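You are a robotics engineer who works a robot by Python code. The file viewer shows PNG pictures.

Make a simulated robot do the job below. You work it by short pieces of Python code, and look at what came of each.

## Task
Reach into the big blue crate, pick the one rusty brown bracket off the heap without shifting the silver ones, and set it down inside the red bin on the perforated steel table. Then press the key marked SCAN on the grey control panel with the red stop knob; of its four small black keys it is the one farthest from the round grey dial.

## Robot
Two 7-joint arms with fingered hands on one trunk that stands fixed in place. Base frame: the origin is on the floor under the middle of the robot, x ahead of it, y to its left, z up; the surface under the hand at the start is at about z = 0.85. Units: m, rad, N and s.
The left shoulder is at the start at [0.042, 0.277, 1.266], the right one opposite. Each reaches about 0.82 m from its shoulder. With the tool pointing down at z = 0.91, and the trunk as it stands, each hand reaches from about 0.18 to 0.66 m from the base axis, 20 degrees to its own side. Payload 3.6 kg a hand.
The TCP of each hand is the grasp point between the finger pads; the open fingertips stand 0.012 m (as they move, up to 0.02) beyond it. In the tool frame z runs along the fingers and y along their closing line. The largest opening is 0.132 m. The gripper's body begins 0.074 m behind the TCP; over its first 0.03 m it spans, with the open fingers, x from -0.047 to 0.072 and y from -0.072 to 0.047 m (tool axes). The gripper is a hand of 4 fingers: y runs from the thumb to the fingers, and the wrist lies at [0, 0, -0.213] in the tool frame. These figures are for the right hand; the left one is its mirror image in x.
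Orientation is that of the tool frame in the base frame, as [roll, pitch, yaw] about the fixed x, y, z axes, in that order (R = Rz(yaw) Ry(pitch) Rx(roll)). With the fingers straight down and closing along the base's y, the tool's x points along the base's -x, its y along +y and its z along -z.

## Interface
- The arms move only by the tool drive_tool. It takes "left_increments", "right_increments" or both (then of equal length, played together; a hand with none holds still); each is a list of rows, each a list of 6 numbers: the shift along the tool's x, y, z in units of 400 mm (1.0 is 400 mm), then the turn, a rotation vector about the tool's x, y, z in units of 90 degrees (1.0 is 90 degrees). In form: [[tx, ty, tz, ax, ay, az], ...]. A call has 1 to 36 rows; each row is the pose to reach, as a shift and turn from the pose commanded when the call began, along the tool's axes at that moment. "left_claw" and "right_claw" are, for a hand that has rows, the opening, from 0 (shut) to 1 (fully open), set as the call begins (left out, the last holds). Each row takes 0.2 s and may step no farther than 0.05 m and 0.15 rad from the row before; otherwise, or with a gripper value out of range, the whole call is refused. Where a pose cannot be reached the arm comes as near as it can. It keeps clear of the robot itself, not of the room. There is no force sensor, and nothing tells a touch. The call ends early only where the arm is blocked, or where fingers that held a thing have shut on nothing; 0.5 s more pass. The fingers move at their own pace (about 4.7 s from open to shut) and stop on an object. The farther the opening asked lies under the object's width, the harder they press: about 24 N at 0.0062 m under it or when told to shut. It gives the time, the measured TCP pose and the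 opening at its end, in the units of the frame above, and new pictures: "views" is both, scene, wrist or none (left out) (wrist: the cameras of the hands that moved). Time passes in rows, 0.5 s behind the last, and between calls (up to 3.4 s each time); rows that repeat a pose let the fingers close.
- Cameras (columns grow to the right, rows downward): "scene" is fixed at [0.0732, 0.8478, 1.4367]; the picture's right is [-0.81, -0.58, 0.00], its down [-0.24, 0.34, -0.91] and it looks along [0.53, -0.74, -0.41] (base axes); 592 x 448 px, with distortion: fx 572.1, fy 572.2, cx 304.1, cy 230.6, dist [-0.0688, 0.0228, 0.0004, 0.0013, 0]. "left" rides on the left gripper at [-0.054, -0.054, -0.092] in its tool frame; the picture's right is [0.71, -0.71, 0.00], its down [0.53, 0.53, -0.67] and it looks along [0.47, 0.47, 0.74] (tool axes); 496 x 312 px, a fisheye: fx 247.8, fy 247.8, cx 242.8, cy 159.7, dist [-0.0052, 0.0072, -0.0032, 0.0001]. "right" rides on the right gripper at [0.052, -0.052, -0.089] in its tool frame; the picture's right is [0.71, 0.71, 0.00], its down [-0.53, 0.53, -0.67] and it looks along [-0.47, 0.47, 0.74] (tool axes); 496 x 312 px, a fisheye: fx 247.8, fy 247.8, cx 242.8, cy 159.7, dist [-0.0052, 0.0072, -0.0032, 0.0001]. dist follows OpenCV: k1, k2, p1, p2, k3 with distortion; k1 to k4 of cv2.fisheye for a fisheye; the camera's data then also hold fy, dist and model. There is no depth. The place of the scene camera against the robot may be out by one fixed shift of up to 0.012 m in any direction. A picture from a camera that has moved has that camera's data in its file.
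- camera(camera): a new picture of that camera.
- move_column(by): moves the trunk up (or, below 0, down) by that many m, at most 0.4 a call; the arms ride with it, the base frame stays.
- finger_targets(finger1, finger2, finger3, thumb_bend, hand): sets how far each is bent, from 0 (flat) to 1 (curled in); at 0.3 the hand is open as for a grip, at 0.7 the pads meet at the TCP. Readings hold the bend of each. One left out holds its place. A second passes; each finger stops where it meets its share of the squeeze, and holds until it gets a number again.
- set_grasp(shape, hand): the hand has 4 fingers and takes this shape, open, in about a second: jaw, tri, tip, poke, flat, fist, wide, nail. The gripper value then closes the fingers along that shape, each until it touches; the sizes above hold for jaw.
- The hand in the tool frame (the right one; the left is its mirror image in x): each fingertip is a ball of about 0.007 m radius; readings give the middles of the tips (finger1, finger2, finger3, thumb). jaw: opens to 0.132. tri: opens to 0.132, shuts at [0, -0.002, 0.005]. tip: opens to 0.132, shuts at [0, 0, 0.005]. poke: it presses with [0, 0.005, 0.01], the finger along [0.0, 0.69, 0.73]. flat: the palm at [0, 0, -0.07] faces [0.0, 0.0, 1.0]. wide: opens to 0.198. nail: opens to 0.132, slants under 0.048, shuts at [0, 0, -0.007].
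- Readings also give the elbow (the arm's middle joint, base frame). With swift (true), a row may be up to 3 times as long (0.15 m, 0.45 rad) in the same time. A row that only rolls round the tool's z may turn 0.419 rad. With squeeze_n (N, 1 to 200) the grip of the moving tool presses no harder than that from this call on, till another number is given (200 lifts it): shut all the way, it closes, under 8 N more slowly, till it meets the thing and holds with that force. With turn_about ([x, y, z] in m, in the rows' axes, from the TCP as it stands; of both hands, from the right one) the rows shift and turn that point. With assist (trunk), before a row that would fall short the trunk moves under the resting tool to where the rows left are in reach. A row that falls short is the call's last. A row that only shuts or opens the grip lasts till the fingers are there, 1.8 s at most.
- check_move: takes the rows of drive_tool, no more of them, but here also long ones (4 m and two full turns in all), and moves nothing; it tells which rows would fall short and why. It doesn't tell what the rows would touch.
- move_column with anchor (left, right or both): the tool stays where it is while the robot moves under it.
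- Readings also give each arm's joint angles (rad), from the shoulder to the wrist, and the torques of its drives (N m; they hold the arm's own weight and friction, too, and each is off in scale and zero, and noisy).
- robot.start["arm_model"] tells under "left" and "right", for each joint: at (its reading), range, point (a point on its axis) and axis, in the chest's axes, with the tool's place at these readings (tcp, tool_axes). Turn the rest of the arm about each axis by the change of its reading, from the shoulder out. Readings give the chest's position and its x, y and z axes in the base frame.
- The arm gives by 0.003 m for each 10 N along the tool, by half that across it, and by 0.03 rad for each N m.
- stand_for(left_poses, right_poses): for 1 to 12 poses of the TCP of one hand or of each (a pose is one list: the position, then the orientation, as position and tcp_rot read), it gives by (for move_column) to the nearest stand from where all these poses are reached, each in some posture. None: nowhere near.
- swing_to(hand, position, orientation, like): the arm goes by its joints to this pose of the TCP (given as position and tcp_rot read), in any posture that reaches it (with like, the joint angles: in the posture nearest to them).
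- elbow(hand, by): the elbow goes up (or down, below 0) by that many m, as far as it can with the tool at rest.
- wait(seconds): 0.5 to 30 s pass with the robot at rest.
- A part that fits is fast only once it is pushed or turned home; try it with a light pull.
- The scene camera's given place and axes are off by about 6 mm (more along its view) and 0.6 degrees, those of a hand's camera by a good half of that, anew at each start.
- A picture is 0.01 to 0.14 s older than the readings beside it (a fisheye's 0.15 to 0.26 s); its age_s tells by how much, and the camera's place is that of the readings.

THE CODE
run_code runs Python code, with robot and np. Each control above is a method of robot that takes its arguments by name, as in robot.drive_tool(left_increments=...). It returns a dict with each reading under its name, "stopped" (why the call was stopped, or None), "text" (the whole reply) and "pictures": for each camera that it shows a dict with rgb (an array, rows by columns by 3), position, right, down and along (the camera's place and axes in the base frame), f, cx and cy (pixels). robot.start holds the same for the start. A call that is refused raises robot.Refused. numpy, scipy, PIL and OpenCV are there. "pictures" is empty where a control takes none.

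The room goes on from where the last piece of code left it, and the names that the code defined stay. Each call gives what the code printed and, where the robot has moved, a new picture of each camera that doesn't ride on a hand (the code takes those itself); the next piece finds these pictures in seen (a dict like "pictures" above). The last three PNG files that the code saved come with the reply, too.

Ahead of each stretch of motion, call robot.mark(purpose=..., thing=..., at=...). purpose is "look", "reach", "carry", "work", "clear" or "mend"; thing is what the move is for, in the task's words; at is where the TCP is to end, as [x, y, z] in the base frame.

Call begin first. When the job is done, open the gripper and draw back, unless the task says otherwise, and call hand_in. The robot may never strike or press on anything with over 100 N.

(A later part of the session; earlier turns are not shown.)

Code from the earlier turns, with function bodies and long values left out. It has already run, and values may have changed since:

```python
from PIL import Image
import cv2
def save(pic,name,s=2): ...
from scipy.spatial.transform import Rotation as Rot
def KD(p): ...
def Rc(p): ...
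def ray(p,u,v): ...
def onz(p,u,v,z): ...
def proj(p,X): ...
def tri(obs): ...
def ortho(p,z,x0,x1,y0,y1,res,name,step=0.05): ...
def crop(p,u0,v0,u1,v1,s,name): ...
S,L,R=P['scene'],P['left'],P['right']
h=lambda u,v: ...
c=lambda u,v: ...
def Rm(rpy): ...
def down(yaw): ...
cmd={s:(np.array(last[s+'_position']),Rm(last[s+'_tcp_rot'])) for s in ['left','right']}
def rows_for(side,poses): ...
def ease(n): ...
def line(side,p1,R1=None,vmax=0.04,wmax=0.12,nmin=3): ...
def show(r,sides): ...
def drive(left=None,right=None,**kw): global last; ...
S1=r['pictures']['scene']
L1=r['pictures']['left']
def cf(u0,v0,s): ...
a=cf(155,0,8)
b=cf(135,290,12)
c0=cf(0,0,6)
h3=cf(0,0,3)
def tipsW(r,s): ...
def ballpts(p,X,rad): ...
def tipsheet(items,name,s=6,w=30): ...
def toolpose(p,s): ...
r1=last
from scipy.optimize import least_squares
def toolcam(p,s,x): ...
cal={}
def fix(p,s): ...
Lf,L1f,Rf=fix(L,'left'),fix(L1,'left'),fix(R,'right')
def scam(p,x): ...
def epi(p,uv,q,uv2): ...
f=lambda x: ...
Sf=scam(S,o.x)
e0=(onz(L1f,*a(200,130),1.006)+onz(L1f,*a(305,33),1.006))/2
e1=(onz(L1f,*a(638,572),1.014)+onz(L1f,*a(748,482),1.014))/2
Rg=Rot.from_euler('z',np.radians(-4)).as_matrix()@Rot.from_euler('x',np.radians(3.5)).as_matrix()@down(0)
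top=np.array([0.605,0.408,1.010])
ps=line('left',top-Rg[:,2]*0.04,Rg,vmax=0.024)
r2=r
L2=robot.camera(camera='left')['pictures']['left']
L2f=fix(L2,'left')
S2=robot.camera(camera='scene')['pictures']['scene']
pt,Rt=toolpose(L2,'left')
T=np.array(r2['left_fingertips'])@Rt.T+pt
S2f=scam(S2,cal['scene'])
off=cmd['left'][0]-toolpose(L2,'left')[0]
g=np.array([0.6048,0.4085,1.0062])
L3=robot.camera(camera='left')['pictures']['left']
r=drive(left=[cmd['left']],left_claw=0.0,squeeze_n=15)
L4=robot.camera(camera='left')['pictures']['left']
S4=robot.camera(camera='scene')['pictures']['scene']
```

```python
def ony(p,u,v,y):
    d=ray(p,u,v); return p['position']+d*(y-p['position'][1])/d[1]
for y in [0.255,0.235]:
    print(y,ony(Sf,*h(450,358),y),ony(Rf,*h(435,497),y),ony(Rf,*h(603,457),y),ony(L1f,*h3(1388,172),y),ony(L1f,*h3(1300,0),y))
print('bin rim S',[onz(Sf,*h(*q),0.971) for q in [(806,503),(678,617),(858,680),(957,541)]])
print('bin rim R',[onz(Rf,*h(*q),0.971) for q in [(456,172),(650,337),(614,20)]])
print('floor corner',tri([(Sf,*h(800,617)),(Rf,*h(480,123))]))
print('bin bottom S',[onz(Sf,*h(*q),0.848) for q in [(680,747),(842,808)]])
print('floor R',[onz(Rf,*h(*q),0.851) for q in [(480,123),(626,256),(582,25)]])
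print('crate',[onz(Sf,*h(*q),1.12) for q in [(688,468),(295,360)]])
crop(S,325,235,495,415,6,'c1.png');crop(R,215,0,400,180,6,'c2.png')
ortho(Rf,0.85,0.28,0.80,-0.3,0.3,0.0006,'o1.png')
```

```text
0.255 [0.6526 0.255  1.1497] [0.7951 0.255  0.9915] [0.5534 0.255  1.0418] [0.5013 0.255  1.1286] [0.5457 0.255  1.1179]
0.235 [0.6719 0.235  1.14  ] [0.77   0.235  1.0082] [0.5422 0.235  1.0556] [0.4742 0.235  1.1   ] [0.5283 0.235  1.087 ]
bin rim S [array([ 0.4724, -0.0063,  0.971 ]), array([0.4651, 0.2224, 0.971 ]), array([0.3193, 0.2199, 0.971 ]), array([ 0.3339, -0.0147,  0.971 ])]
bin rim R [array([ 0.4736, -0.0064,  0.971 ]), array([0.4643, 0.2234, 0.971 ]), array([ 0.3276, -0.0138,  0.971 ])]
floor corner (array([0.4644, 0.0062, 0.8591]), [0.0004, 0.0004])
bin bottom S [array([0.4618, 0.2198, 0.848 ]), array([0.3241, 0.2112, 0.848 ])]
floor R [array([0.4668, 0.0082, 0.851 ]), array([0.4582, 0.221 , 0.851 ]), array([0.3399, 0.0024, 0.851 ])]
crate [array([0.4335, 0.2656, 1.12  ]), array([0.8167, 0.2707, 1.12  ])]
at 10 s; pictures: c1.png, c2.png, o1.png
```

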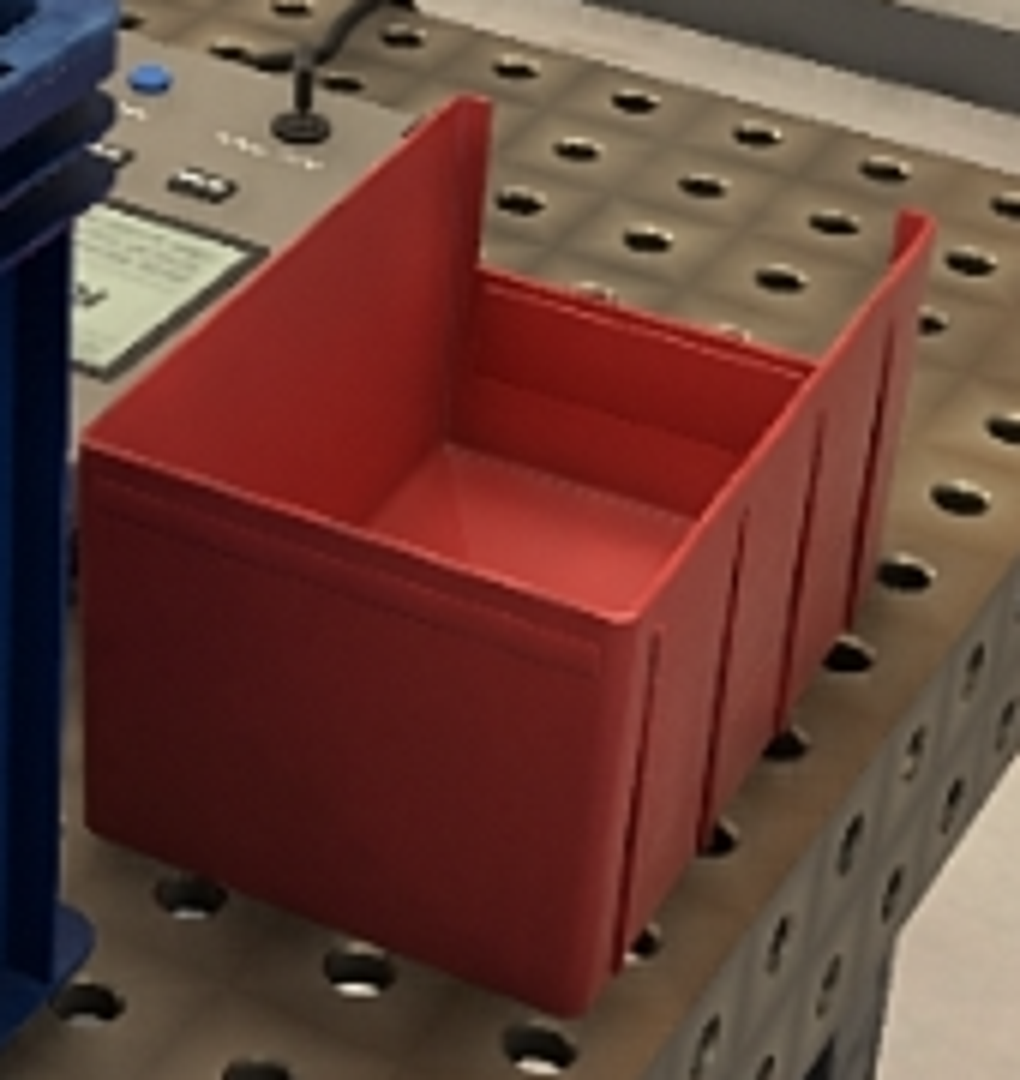

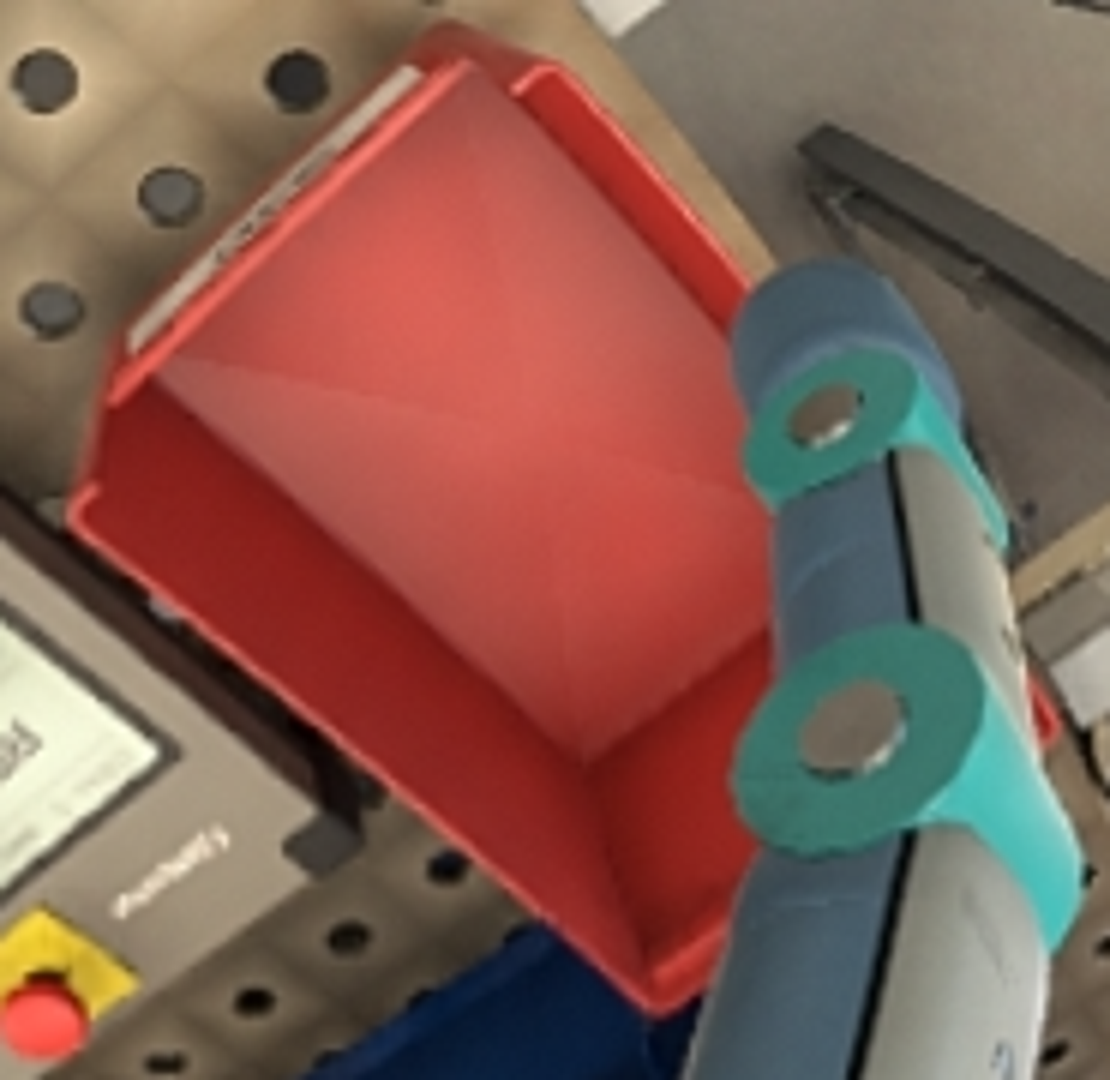

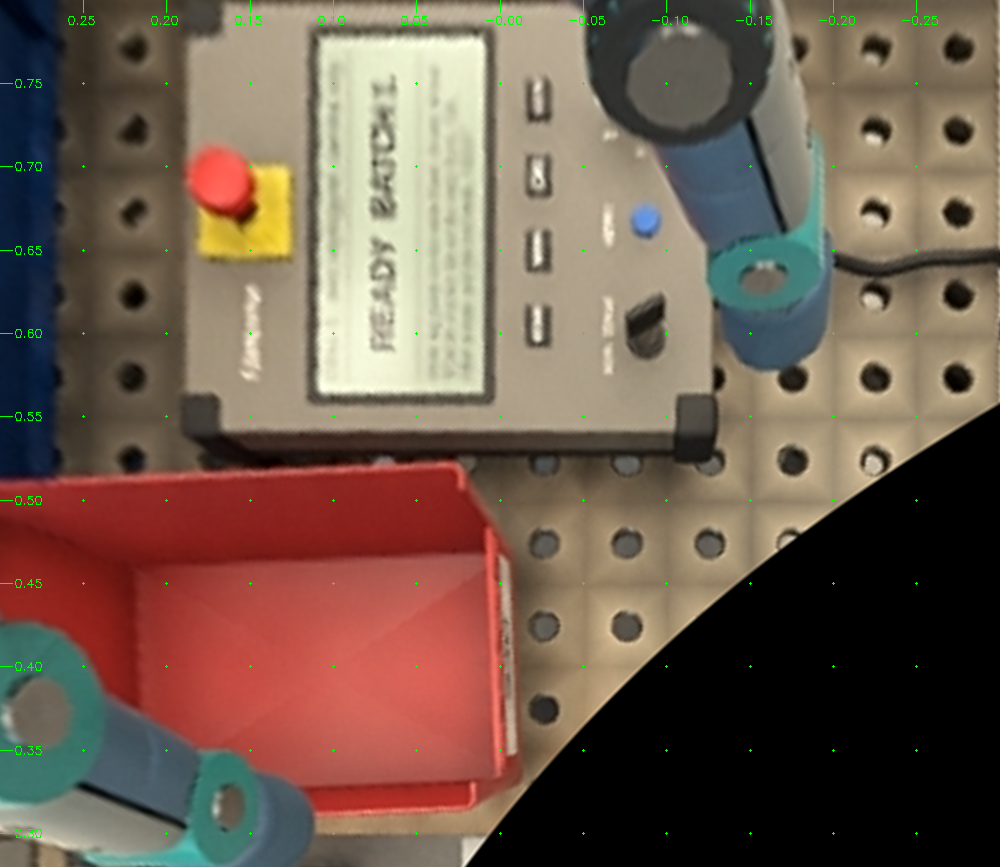

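```python
Rp=Rot.from_euler('y',np.radians(-10)).as_matrix()@down(0);print(Rp[:,2])
p0=cmd['left'][0]
pl=[(p0+np.array([-0.025*s**3,-0.02*s**3,0.18*s]),Rg) for s in ease(11)]
pr=line('right',[0.555,-0.065,1.05],Rp,nmin=11)
print(len(pl),len(pr))
ck=robot.check_move(left_increments=rows_for('left',pl),right_increments=rows_for('right',pr))['text'];print(ck)
assert ck.startswith('every')
robot.mark(purpose='carry',thing='rusty brown bracket',at=[0.396,0.11,0.872])
r=drive(left=pl,right=pr)
L5=robot.camera(camera='left')['pictures']['left'];L5f=fix(L5,'left');print(toolpose(L5,'left')[0])
R5=robot.camera(camera='right')['pictures']['right'];R5f=fix(R5,'right');print(toolpose(R5,'right')[0])
save(L5,'l1.png',2);save(R5,'r1.png',3)
```

```text
[ 0.1736  0.     -0.9848]
11 11
every row is in reach
left fingertips at the last pose, as now bent (base frame): [[0.667, 0.382, 1.19], [0.581, 0.402, 1.184], [0.494, 0.393, 1.189], [0.579, 0.374, 1.182]]
right fingertips at the last pose, as now bent (base frame): [[0.483, -0.065, 1.034], [0.554, 0.007, 1.046], [0.625, -0.065, 1.059], [0.554, -0.138, 1.046]]
t 13.4 stopped None
  left position [0.5803, 0.3872, 1.1866]
  left tcp_rot [3.085, 0.002, 3.082]
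  left width 0.0164
  left bend [0.27, 0.66, 0.24, 0.65]
  left fingertips [[-0.0768, -0.0008, 0.004], [0.0004, 0.014, 0.0052], [0.0792, -0.0001, 0.0025], [0.0004, -0.0139, 0.0053]]
  left joint angles [1.583, 0.969, -1.175, 0.944, -1.567, 1.822, -1.323]
  left joint torques [17.49, 3.62, 4.41, 0.22, -0.1, -0.02, 0.0]
  left elbow [0.3033, 0.4371, 1.3295]
  right position [0.5531, -0.0659, 1.0515]
  right tcp_rot [-3.141, 0.17, -3.139]
  right width 0.1318
  right bend [0.3, 0.3, 0.3, 0.3]
  right fingertips [[0.0715, -0.0004, 0.0044], [-0.0005, 0.0717, 0.0046], [-0.0722, 0.0002, 0.0054], [0.0001, -0.0734, 0.0054]]
  right joint angles [1.459, 0.452, -1.169, 1.258, 1.33, -1.55, -0.501]
  right joint torques [14.6, 3.92, 5.42, 0.46, -0.05, -0.08, 0.06]
  right elbow [0.3543, -0.3033, 1.2511]
  chest [0.0028, -0.0005, 1.2482]
[0.5808 0.3889 1.1852]
[ 0.5554 -0.064   1.0506]
at 13 s; pictures: scene, l1.png, r1.png
```

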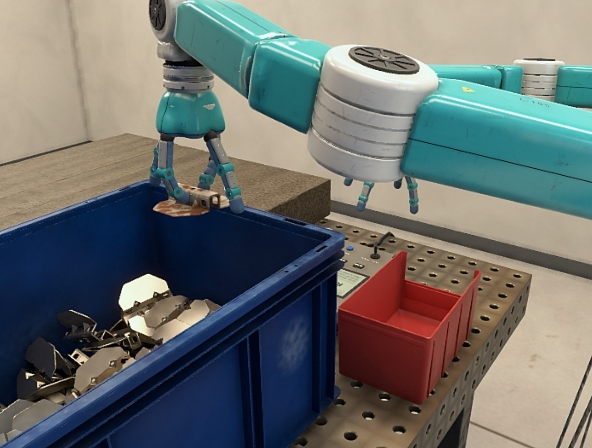

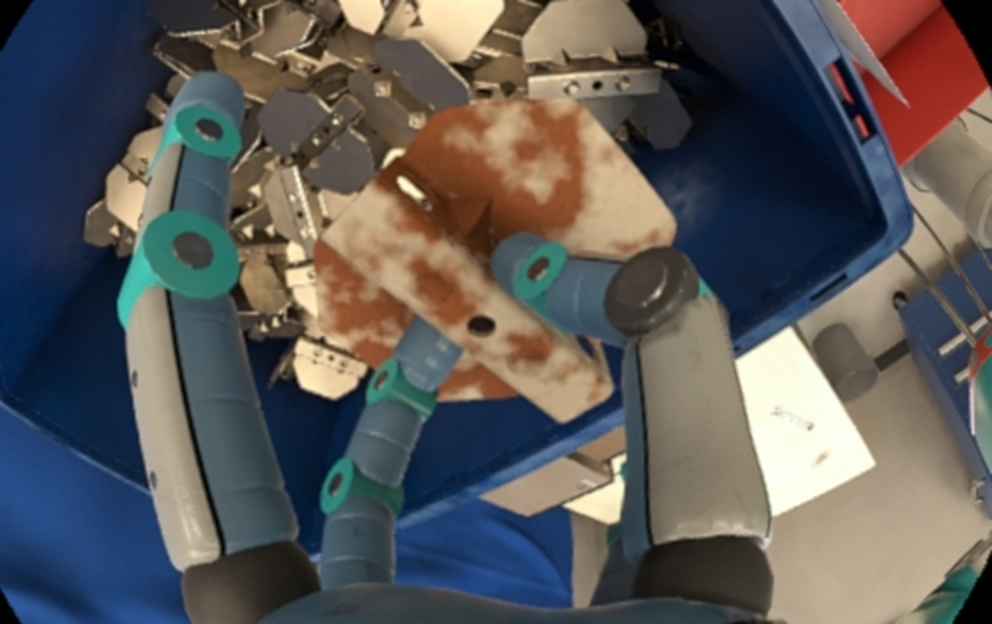

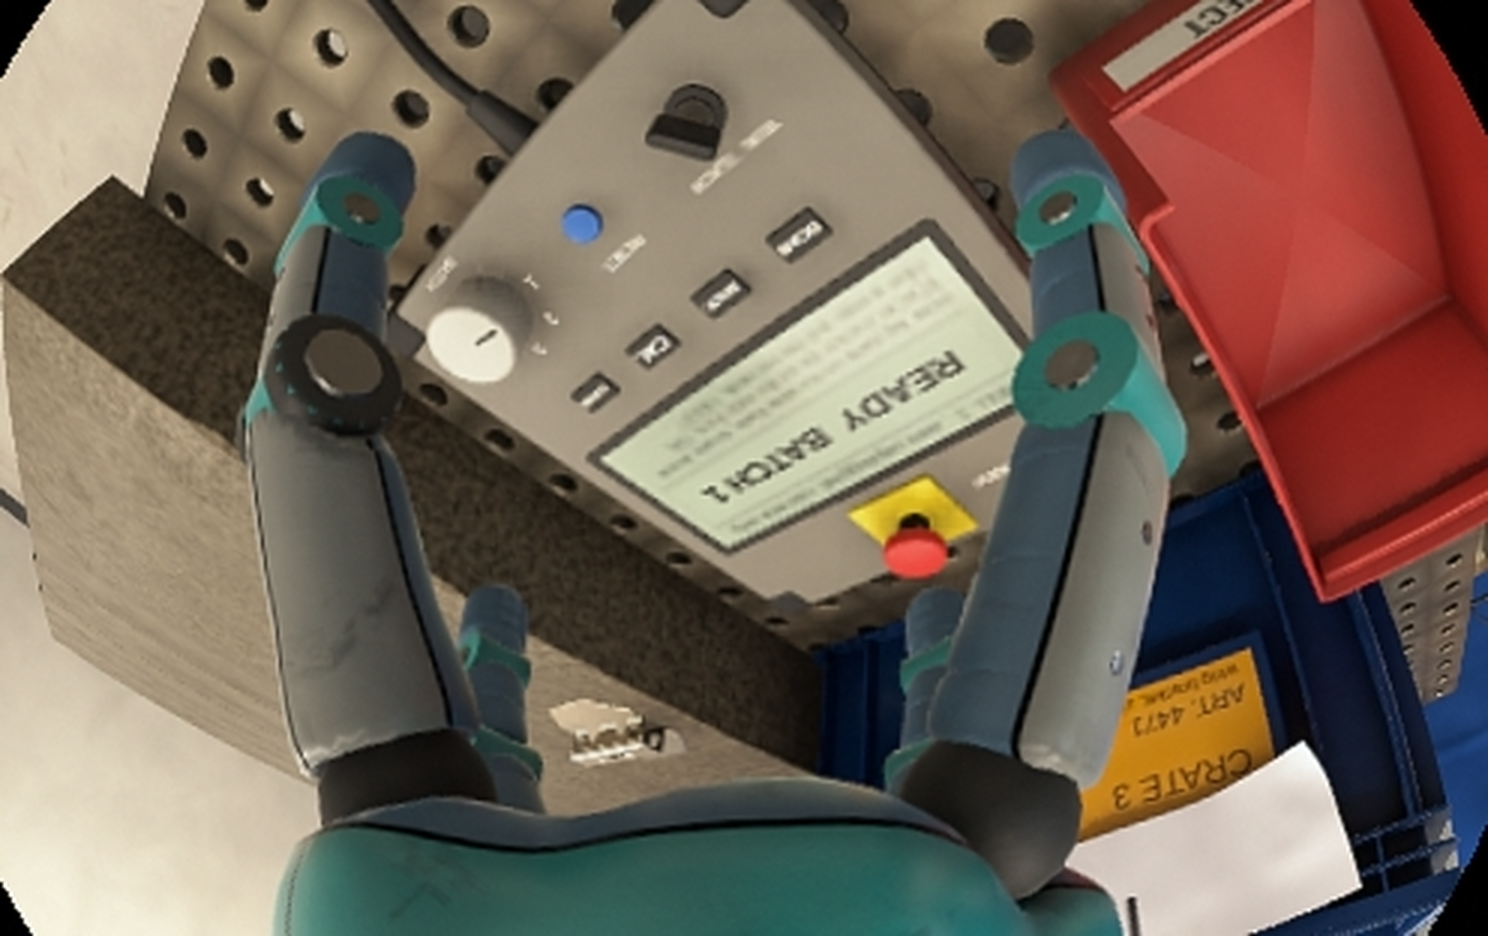

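```python
cr=cf(215,0,6);cs2=cf(325,235,6)
print('floor +x+y',tri([(Rf,*cr(585,768)),(R5f,*h3(1257,408))]))
print('floor +x-y',tri([(Sf,*cs2(447,445)),(R5f,*h3(1118,122))]))
print('rim +x+y',tri([(Rf,*cr(652,1015)),(R5f,*h3(1321,601)),(Sf,*cs2(83,438))]))
print('rim +x-y',tri([(Rf,*cr(70,520)),(R5f,*h3(1141,222)),(Sf,*cs2(465,97))]))
print('floor centre',tri([(Rf,*cr(538,440)),(R5f,*h3(1312,205))]))
print('floor -x+y',onz(R5f,*h3(1447,297),0.853))
print('paper',tri([(Rf,*h(603,455)),(R5f,*h3(1305,741))]),tri([(L1f,*h3(1388,172)),(R5f,*h3(1361,888))]))
print('hole',tri([(Rf,*cr(52,310)),(R5f,*h3(1009,41))]))
print('blue',tri([(Rf,*h(278,202)),(R5f,*h3(580,225)),(Sf,*cs2(150,76))]))
print('key',tri([(Rf,*h(361,198)),(R5f,*h3(798,238)),(Sf,*cs2(203,182))]))
ortho(R5f,0.90,0.50,0.76,-0.14,0.06,0.00025,'o1.png',0.02)
Image.open('o1.png').rotate(-90,expand=True).save('o1.png')
S5=seen['scene']
A=crop(S,0,260,240,448,3,'t.png');B=crop(S5,0,260,240,448,3,'t.png');Image.fromarray(np.hstack([A,B])).save('t.png')
crop(S5,135,120,265,230,8,'c2.png')
```

```text
floor +x+y (array([0.459 , 0.2187, 0.8528]), [0.0005, 0.0005])
floor +x-y (array([0.4592, 0.0199, 0.8669]), [0.0002, 0.0002])
rim +x+y (array([0.4666, 0.222 , 0.9722]), [0.0005, 0.0011, 0.0009])
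rim +x-y (array([ 0.4751, -0.0074,  0.9712]), [0.0004, 0.0004, 0.0008])
floor centre (array([0.3952, 0.102 , 0.8643]), [0.0014, 0.0014])
floor -x+y [0.3256 0.2133 0.853 ]
paper (array([0.5052, 0.1897, 1.0636]), [0.0236, 0.0236]) (array([0.4792, 0.238 , 1.1037]), [0.0011, 0.0011])
hole (array([ 0.4759, -0.0242,  0.8448]), [0.0012, 0.0012])
blue (array([ 0.6323, -0.0871,  0.9015]), [0.0013, 0.0016, 0.0003])
key (array([ 0.5767, -0.0297,  0.9012]), [0.0017, 0.0019, 0.0002])
at 13 s; pictures: o1.png, t.png, c2.png
```

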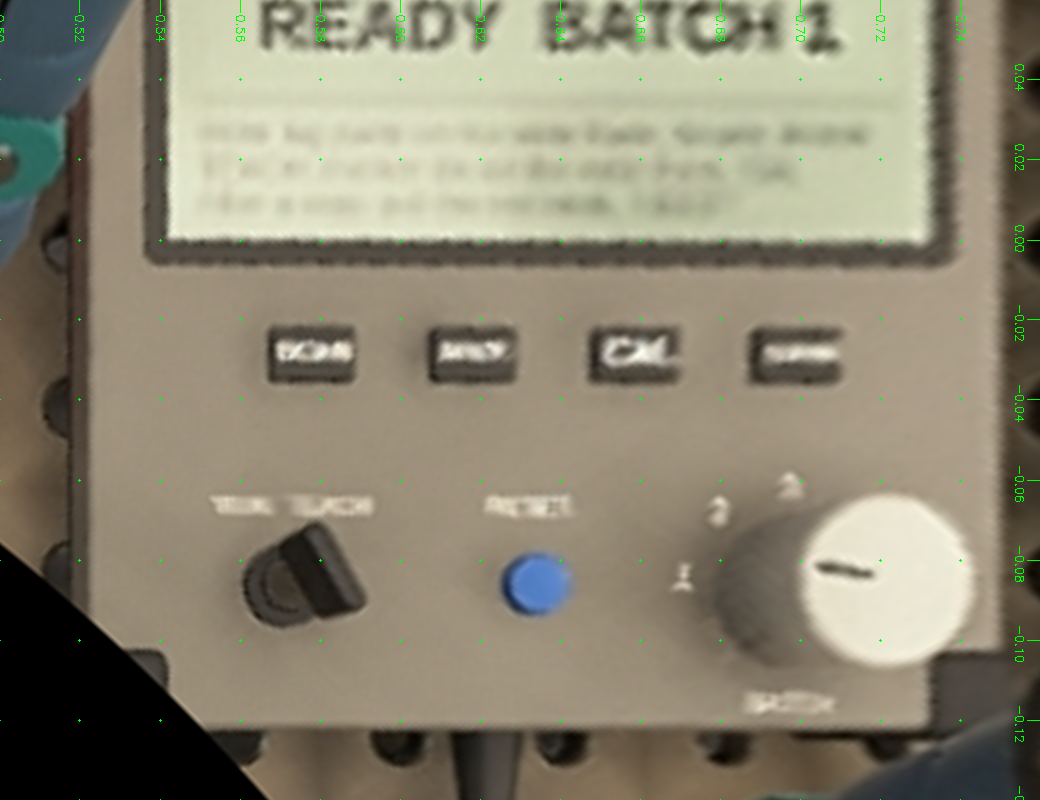

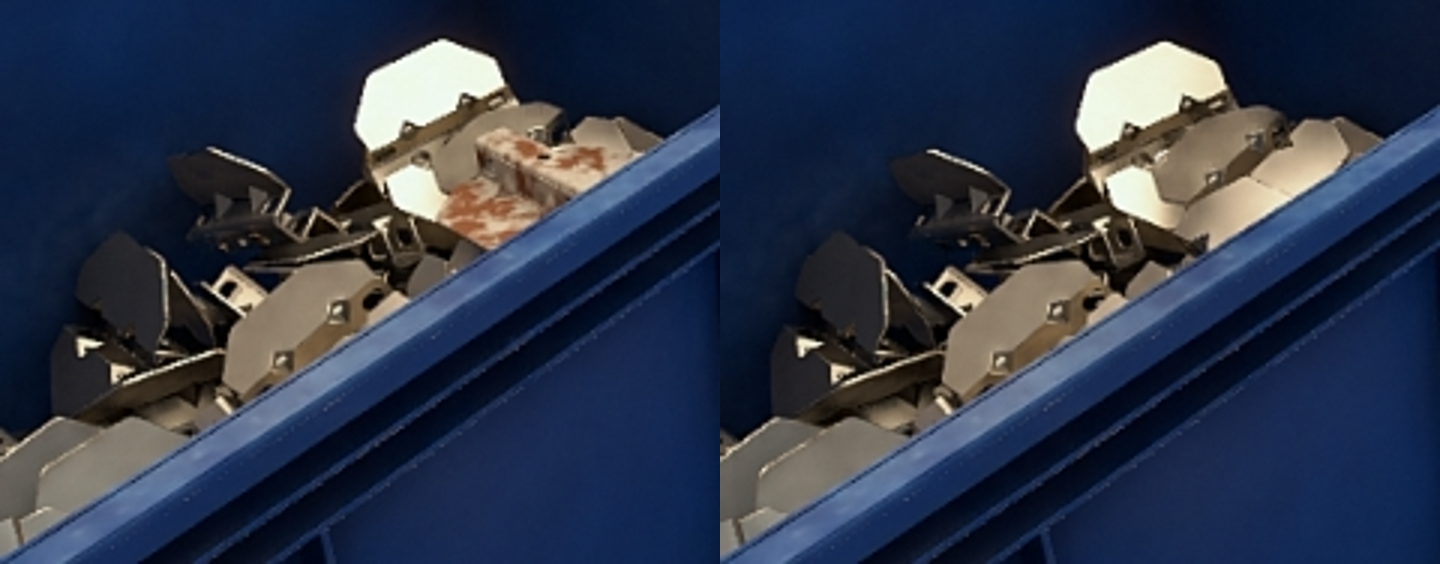

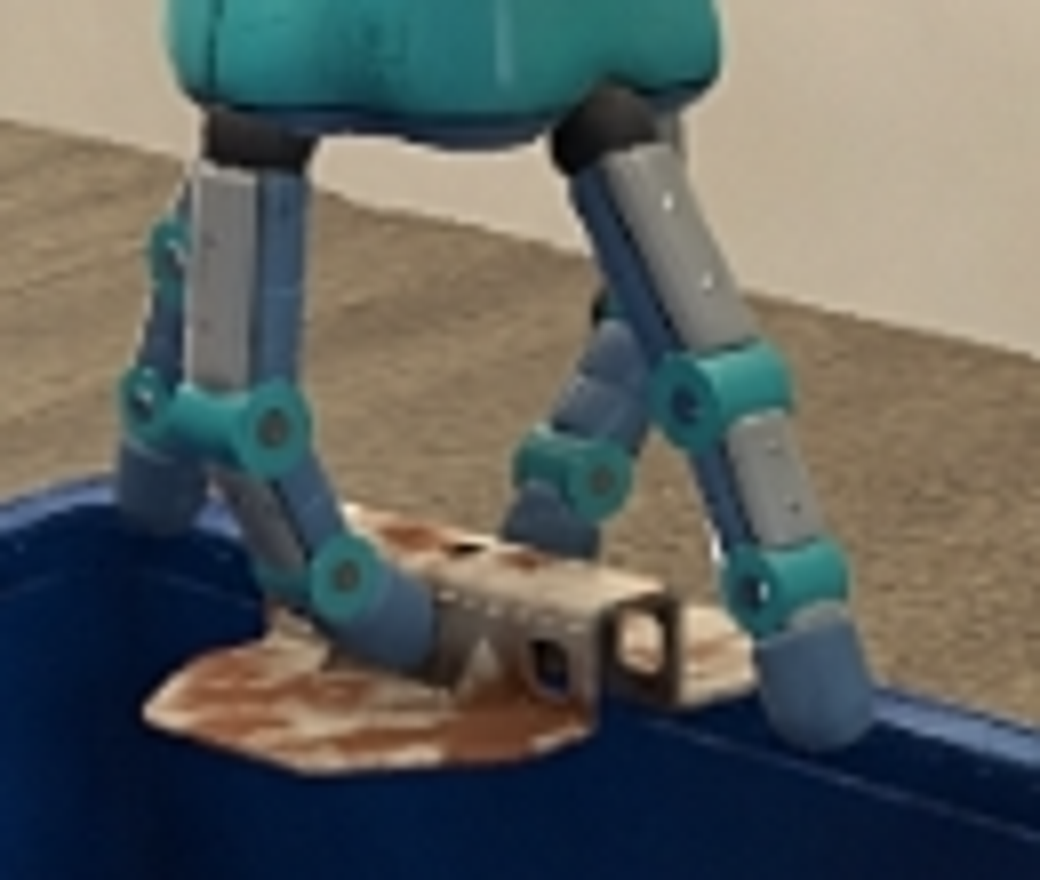

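```python
def bez(side,ctrl,R1,n,rend=1.0):
    p0,R0=cmd[side];C=np.array([p0]+[np.array(c,float) for c in ctrl]);t=np.linspace(0,1,400)[:,None]
    B=(1-t)**3*C[0]+3*(1-t)**2*t*C[1]+3*(1-t)*t**2*C[2]+t**3*C[3]
    d=np.r_[0,np.cumsum(np.linalg.norm(np.diff(B,axis=0),axis=1))];d/=d[-1]
    rv=Rot.from_matrix(R1@R0.T).as_rotvec()
    return [(np.array([np.interp(s,d,B[:,k]) for k in range(3)]),Rot.from_rotvec(rv*(1-(1-s)**rend)).as_matrix()@R0) for s in ease(n)]
Rb=Rot.from_euler('z',np.radians(-58)).as_matrix()@Rot.from_euler('y',np.radians(-1.5)).as_matrix()@down(0)
nb=Rg.T@np.array([0.055,-0.07,1]);print('bracket normal',Rb@nb)
pl=bez('left',[[0.50,0.27,1.20],[0.396,0.112,1.22],[0.396,0.112,1.015]],Rb,18,1.3)
print(np.array([p for p,_ in pl]))
ck=robot.check_move(left_increments=rows_for('left',pl))['text'];print(ck)
assert ck.startswith('every')
robot.mark(purpose='carry',thing='rusty brown bracket',at=[0.396,0.112,0.872])
r=drive(left=pl);r6=r
L6=robot.camera(camera='left')['pictures']['left'];L6f=fix(L6,'left');print(toolpose(L6,'left')[0])
R6=robot.camera(camera='right')['pictures']['right'];R6f=fix(R6,'right');print(toolpose(R6,'right')[0])
save(L6,'l1.png',3);save(R6,'r1.png',2)
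```

```text
bracket normal [ 0.0137 -0.031   1.0034]
[[0.5782 0.3864 1.1877]
 [0.5727 0.3782 1.1885]
 [0.5637 0.3648 1.1899]
 [0.5514 0.3465 1.1917]
 [0.5364 0.3239 1.1934]
 [0.5189 0.2977 1.1946]
 [0.4996 0.2687 1.1941]
 [0.4792 0.2379 1.1908]
 [0.4585 0.2066 1.183 ]
 [0.4389 0.177  1.169 ]
 [0.4222 0.1517 1.1477]
 [0.41   0.1332 1.1209]
 [0.4025 0.1219 1.0925]
 [0.3986 0.1159 1.0663]
 [0.3968 0.1132 1.0445]
 [0.3962 0.1122 1.0283]
 [0.396  0.112  1.0184]
 [0.396  0.112  1.015 ]]
every row is in reach
left fingertips at the last pose, as now bent (base frame): [[0.437, 0.045, 1.013], [0.409, 0.117, 1.01], [0.355, 0.177, 1.01], [0.385, 0.102, 1.01]]
t 17.4 stopped None
  left position [0.396, 0.1093, 1.0163]
  left tcp_rot [-3.14, 0.028, 2.135]
  left width 0.0164
  left bend [0.27, 0.66, 0.24, 0.65]
  left fingertips [[-0.0768, -0.0008, 0.004], [0.0004, 0.014, 0.0052], [0.0792, -0.0001, 0.0025], [0.0004, -0.0139, 0.0053]]
  left joint angles [1.382, 0.749, -1.299, 1.937, -1.648, 1.484, -1.117]
  left joint torques [14.05, 3.32, 6.42, 0.73, -0.03, -0.05, 0.08]
  left elbow [0.3316, 0.3967, 1.252]
  chest [0.0027, -0.0012, 1.2477]
[0.3965 0.1082 1.0146]
[ 0.5555 -0.0642  1.0503]
at 17 s; pictures: scene, l1.png, r1.png
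```

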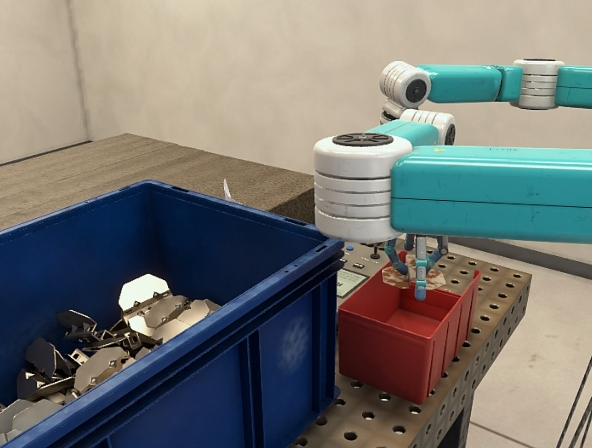

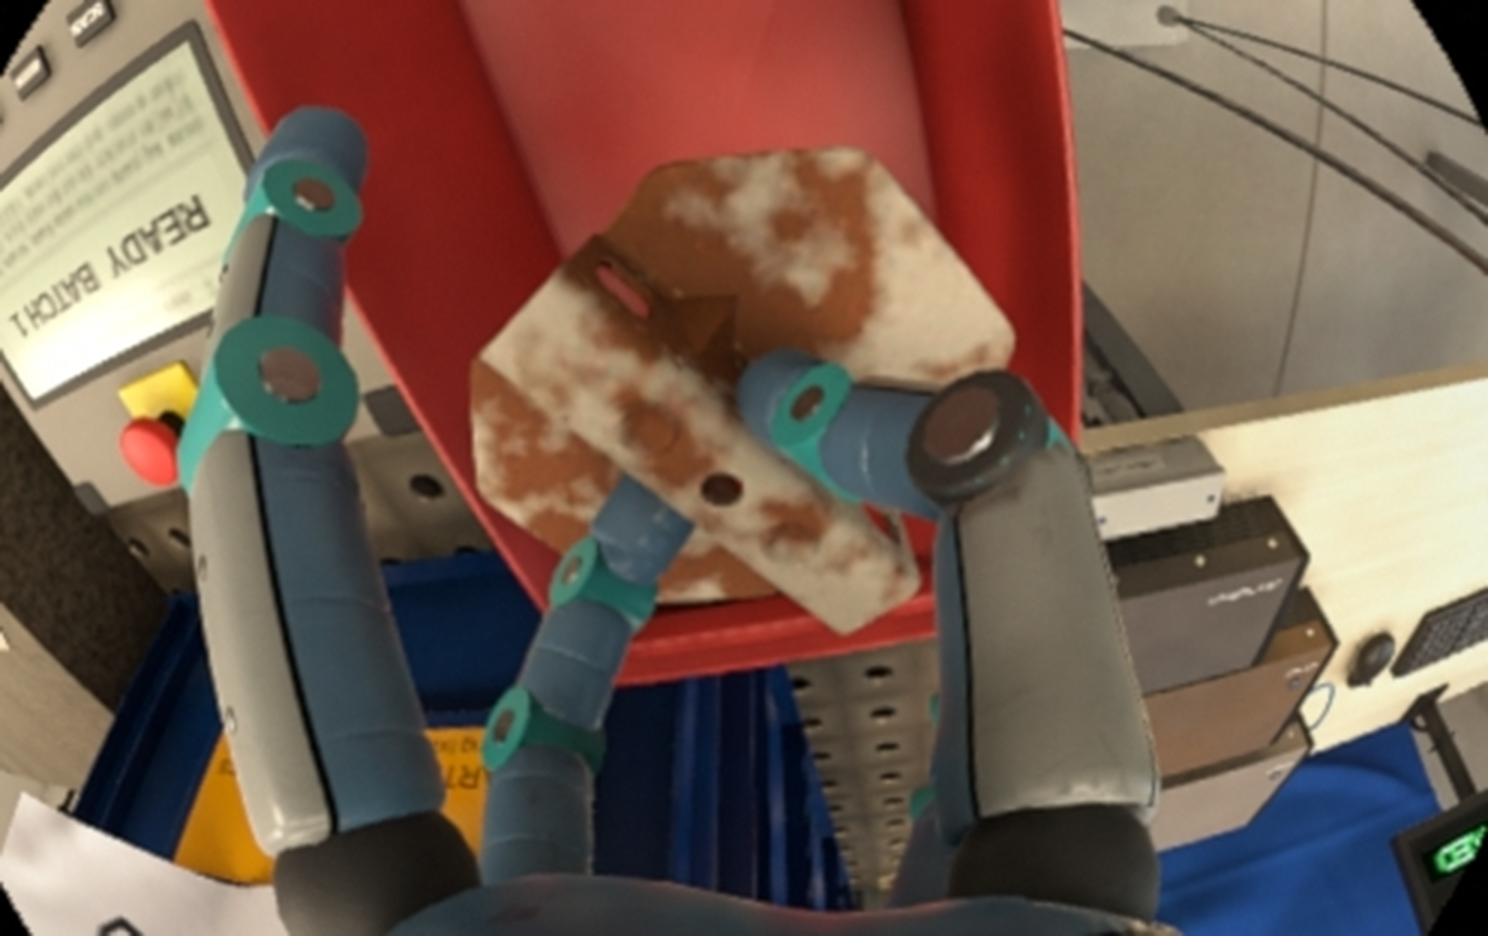

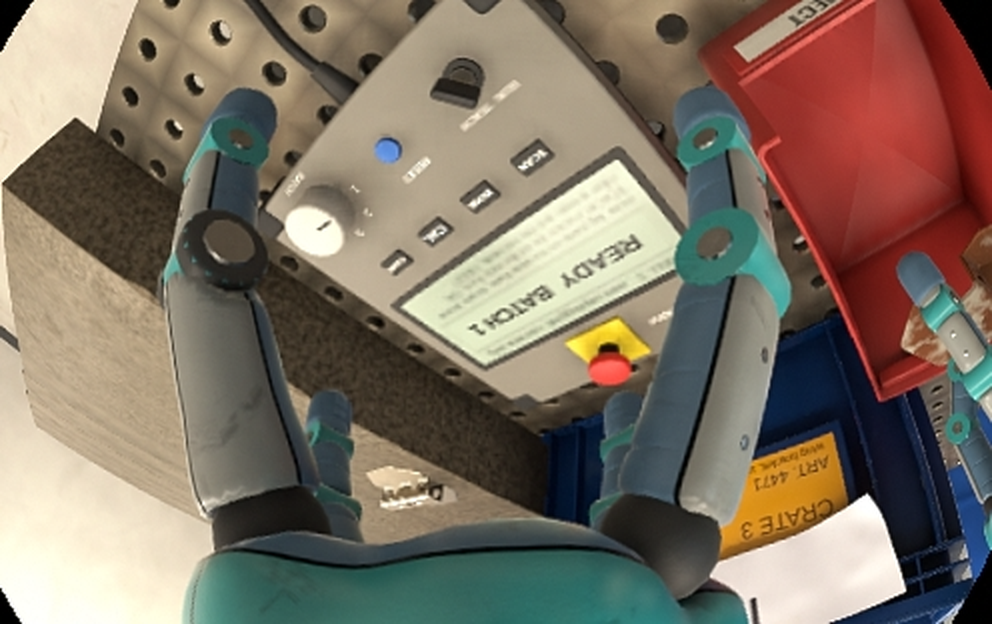

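```python
def fk(s,q,r):
    m=robot.start['arm_model'][s];T=np.eye(4);pts=[];axs=[]
    for i in range(7):
        ax=np.array(m['axis'][i]);ax/=np.linalg.norm(ax);p=np.array(m['point'][i])
        pts.append(T[:3,:3]@p+T[:3,3]);axs.append(T[:3,:3]@ax)
        Rj=Rot.from_rotvec(ax*(q[i]-m['at'][i])).as_matrix();M=np.eye(4);M[:3,:3]=Rj;M[:3,3]=p-Rj@p;T=T@M
    C=np.array(r['chest axes']).T;c=np.array(r['chest position'])
    return np.array(pts)@C.T+c,C@(T[:3,:3]@m['tcp']+T[:3,3])+c,C@T[:3,:3]@np.array(m['tool_axes']).T
q=np.array(r6['left_joint angles']);pts,tp,tR=fk('left',q,r6);print(pts,tp)
rim=np.array([[0.428,y,1.12] for y in np.linspace(0.262,0.6,60)])
for ez in [None,1.13,1.17,1.2,1.23,1.26]:
    def f(x):
        P_,p,Rr=fk('left',x,r6);return np.r_[(p-(tp-[0,0,0.144]))*100,Rot.from_matrix(Rr@tR.T).as_rotvec()*30,(x-q)*0.1,[0 if ez is None else (P_[3,2]-ez)*50]]
    x=least_squares(f,q).x;P_,_,_=fk('left',x,r6)
    seg=np.array([P_[5]+(P_[4]-P_[5])*t for t in np.linspace(0,1.45,40)])
    print(ez,x,P_[3],np.linalg.norm(seg[:,None]-rim[None],axis=2).min())
print('rim',[onz(L6f,*h3(*k),0.972) for k in [(1062,20),(1078,400),(215,0),(540,605),(625,685),(930,642)]])
print('floor',[onz(L6f,*h3(*k),0.853) for k in [(460,10),(560,250),(903,10),(935,220)]])
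print('key',tri([(L6f,*h3(92,17)),(R5f,*h3(798,238)),(Sf,*cs2(203,182))]))
print('screen corner',tri([(L6f,*h3(192,33)),(R5f,*h3(928,233))]),tri([(L6f,*h3(36,398)),(R5f,*h3(728,544))]))
print('yellow',tri([(L6f,*h3(186,361)),(R5f,*h3(930,475))]))
```

```text
[[0.0216 0.2133 1.2491]
 [0.0415 0.2766 1.2646]
 [0.1242 0.32   1.2609]
 [0.3309 0.3957 1.2499]
 [0.3702 0.3078 1.2421]
 [0.3924 0.1136 1.2297]
 [0.3931 0.1123 1.1747]] [0.3952 0.1088 1.0169]
None [ 1.1701  0.6267 -1.4737  1.767  -1.9186  1.2868 -1.1613] [0.3213 0.3815 1.1691] 0.05886758165527015
1.13 [ 1.0244  0.5986 -1.2925  1.7651 -2.018   1.4351 -1.2251] [0.3039 0.3856 1.13  ] 0.07002583201216235
1.17 [ 1.1734  0.6271 -1.4777  1.767  -1.9164  1.2834 -1.1601] [0.3217 0.3813 1.17  ] 0.0587230956245452
1.2 [ 1.288   0.6296 -1.6194  1.7672 -1.8439  1.1656 -1.1201] [0.3327 0.3727 1.2   ] 0.0573272575733569
1.23 [ 1.4049  0.6152 -1.7642  1.7662 -1.77    1.0417 -1.0869] [0.3417 0.3593 1.23  ] 0.06310204611105666
1.26 [ 1.5242  0.5817 -1.9136  1.7639 -1.6895  0.9085 -1.0614] [0.3483 0.3404 1.26  ] 0.07475284641632918
rim [array([0.323 , 0.0551, 0.972 ]), array([0.3209, 0.1397, 0.972 ]), array([0.4733, 0.0063, 0.972 ]), array([0.4679, 0.1797, 0.972 ]), array([0.4568, 0.2225, 0.972 ]), array([0.3601, 0.2211, 0.972 ])]
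floor [array([0.4694, 0.0264, 0.853 ]), array([0.4646, 0.1224, 0.853 ]), array([0.3295, 0.0633, 0.853 ]), array([0.3289, 0.1405, 0.853 ])]
key (array([ 0.5768, -0.0306,  0.9017]), [0.0024, 0.0022, 0.001])
screen corner (array([ 0.5386, -0.0034,  0.9029]), [0.0021, 0.0021]) (array([0.7277, 0.0842, 0.9012]), [0.0006, 0.0006])
yellow (array([0.6102, 0.0999, 0.9036]), [0.0015, 0.0015])
at 17 s; pictures: none, as the robot has not moved
```

```python
ims=[]
for Sx,rx in [(S2,r2),(S1,r1)]:
    Sx_=scam(Sx,cal['scene']);P_,_,_=fk('left',np.array(rx['left_joint angles']),rx)
    im=crop(Sx,120,0,450,260,3,'t.png')
    for t in [0,0.4,0.8,1.1]:
        X=P_[5]+(P_[4]-P_[5])*t
        for k in ballpts(Sx_,X,0.04): cv2.circle(im,(int((k[0]-120+.5)*3),int((k[1]+.5)*3)),2,(255,0,0),-1)
    ims.append(im)
Image.fromarray(np.vstack(ims)).save('t.png')
print('near rim outer edge L1',[onz(L1f,*h3(*k),1.12) for k in [(700,778),(1030,612),(1290,440),(1388,350),(1300,60)]])
print('rim holes',tri([(Lf,*c0(590,216)),(Sf,*h(591,532))]),tri([(Lf,*c0(548,293)),(Sf,*h(573,543))]))
print('near rim outer edge L',[onz(Lf,*c0(*k),1.12) for k in [(745,40),(630,225)]])
```

```text
near rim outer edge L1 [array([0.4284, 0.5649, 1.12  ]), array([0.4282, 0.4077, 1.12  ]), array([0.4298, 0.3069, 1.12  ]), array([0.4361, 0.2643, 1.12  ]), array([0.5351, 0.2635, 1.12  ])]
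rim holes (array([0.4353, 0.3713, 1.1181]), [0.0, 0.0]) (array([0.4352, 0.3891, 1.1187]), [0.0001, 0.0001])
near rim outer edge L [array([0.4268, 0.3267, 1.12  ]), array([0.4268, 0.3671, 1.12  ])]
at 17 s; pictures: t.png
```

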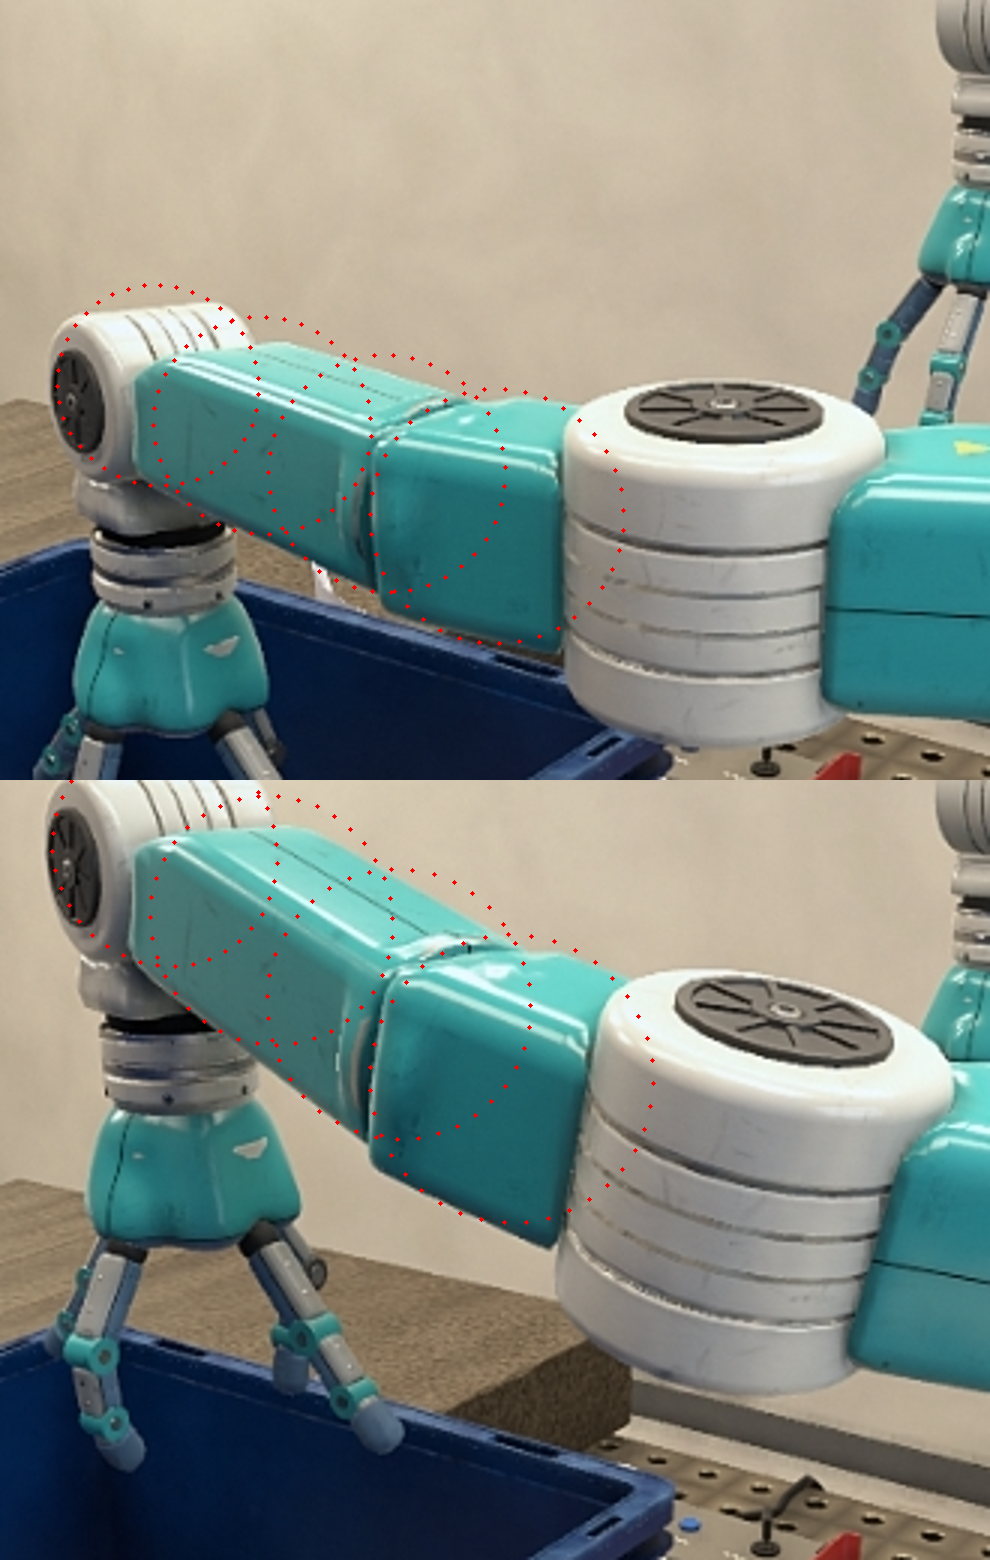

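```python
off=cmd['left'][0]-toolpose(L6,'left')[0];print(off)
tgt=np.array([0.3955,0.110,0.871])
pl=line('left',tgt+off*[1,0.7,1],Rb,vmax=0.024)
ck=robot.check_move(left_increments=rows_for('left',pl))['text'];print(ck)
assert ck.startswith('every')
robot.mark(purpose='carry',thing='rusty brown bracket',at=tgt.tolist())
r=drive(left=pl);r7=r
L7=robot.camera(camera='left')['pictures']['left'];L7f=fix(L7,'left');print(toolpose(L7,'left')[0])
R7=robot.camera(camera='right')['pictures']['right']
save(L7,'l1.png',3);crop(R7,340,0,496,210,5,'r1.png')
```

```text
[-0.0005  0.0038  0.0004]
every row is in reach
left fingertips at the last pose, as now bent (base frame): [[0.437, 0.046, 0.87], [0.408, 0.118, 0.867], [0.354, 0.177, 0.867], [0.384, 0.103, 0.867]]
t 19.8 stopped None
  left position [0.3957, 0.111, 0.8721]
  left tcp_rot [-3.14, 0.028, 2.135]
  left width 0.0161
  left bend [0.27, 0.66, 0.24, 0.65]
  left fingertips [[-0.0768, -0.0008, 0.004], [0.0004, 0.014, 0.0052], [0.0792, -0.0001, 0.0025], [0.0004, -0.0139, 0.0053]]
  left joint angles [1.168, 0.63, -1.47, 1.772, -1.922, 1.288, -1.164]
  left joint torques [13.49, 2.85, 5.62, 1.75, 0.01, -0.07, 0.04]
  left elbow [0.3198, 0.3834, 1.1701]
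  chest [0.0026, -0.0012, 1.2477]
[0.3964 0.1105 0.8708]
at 20 s; pictures: scene, l1.png, r1.png
```

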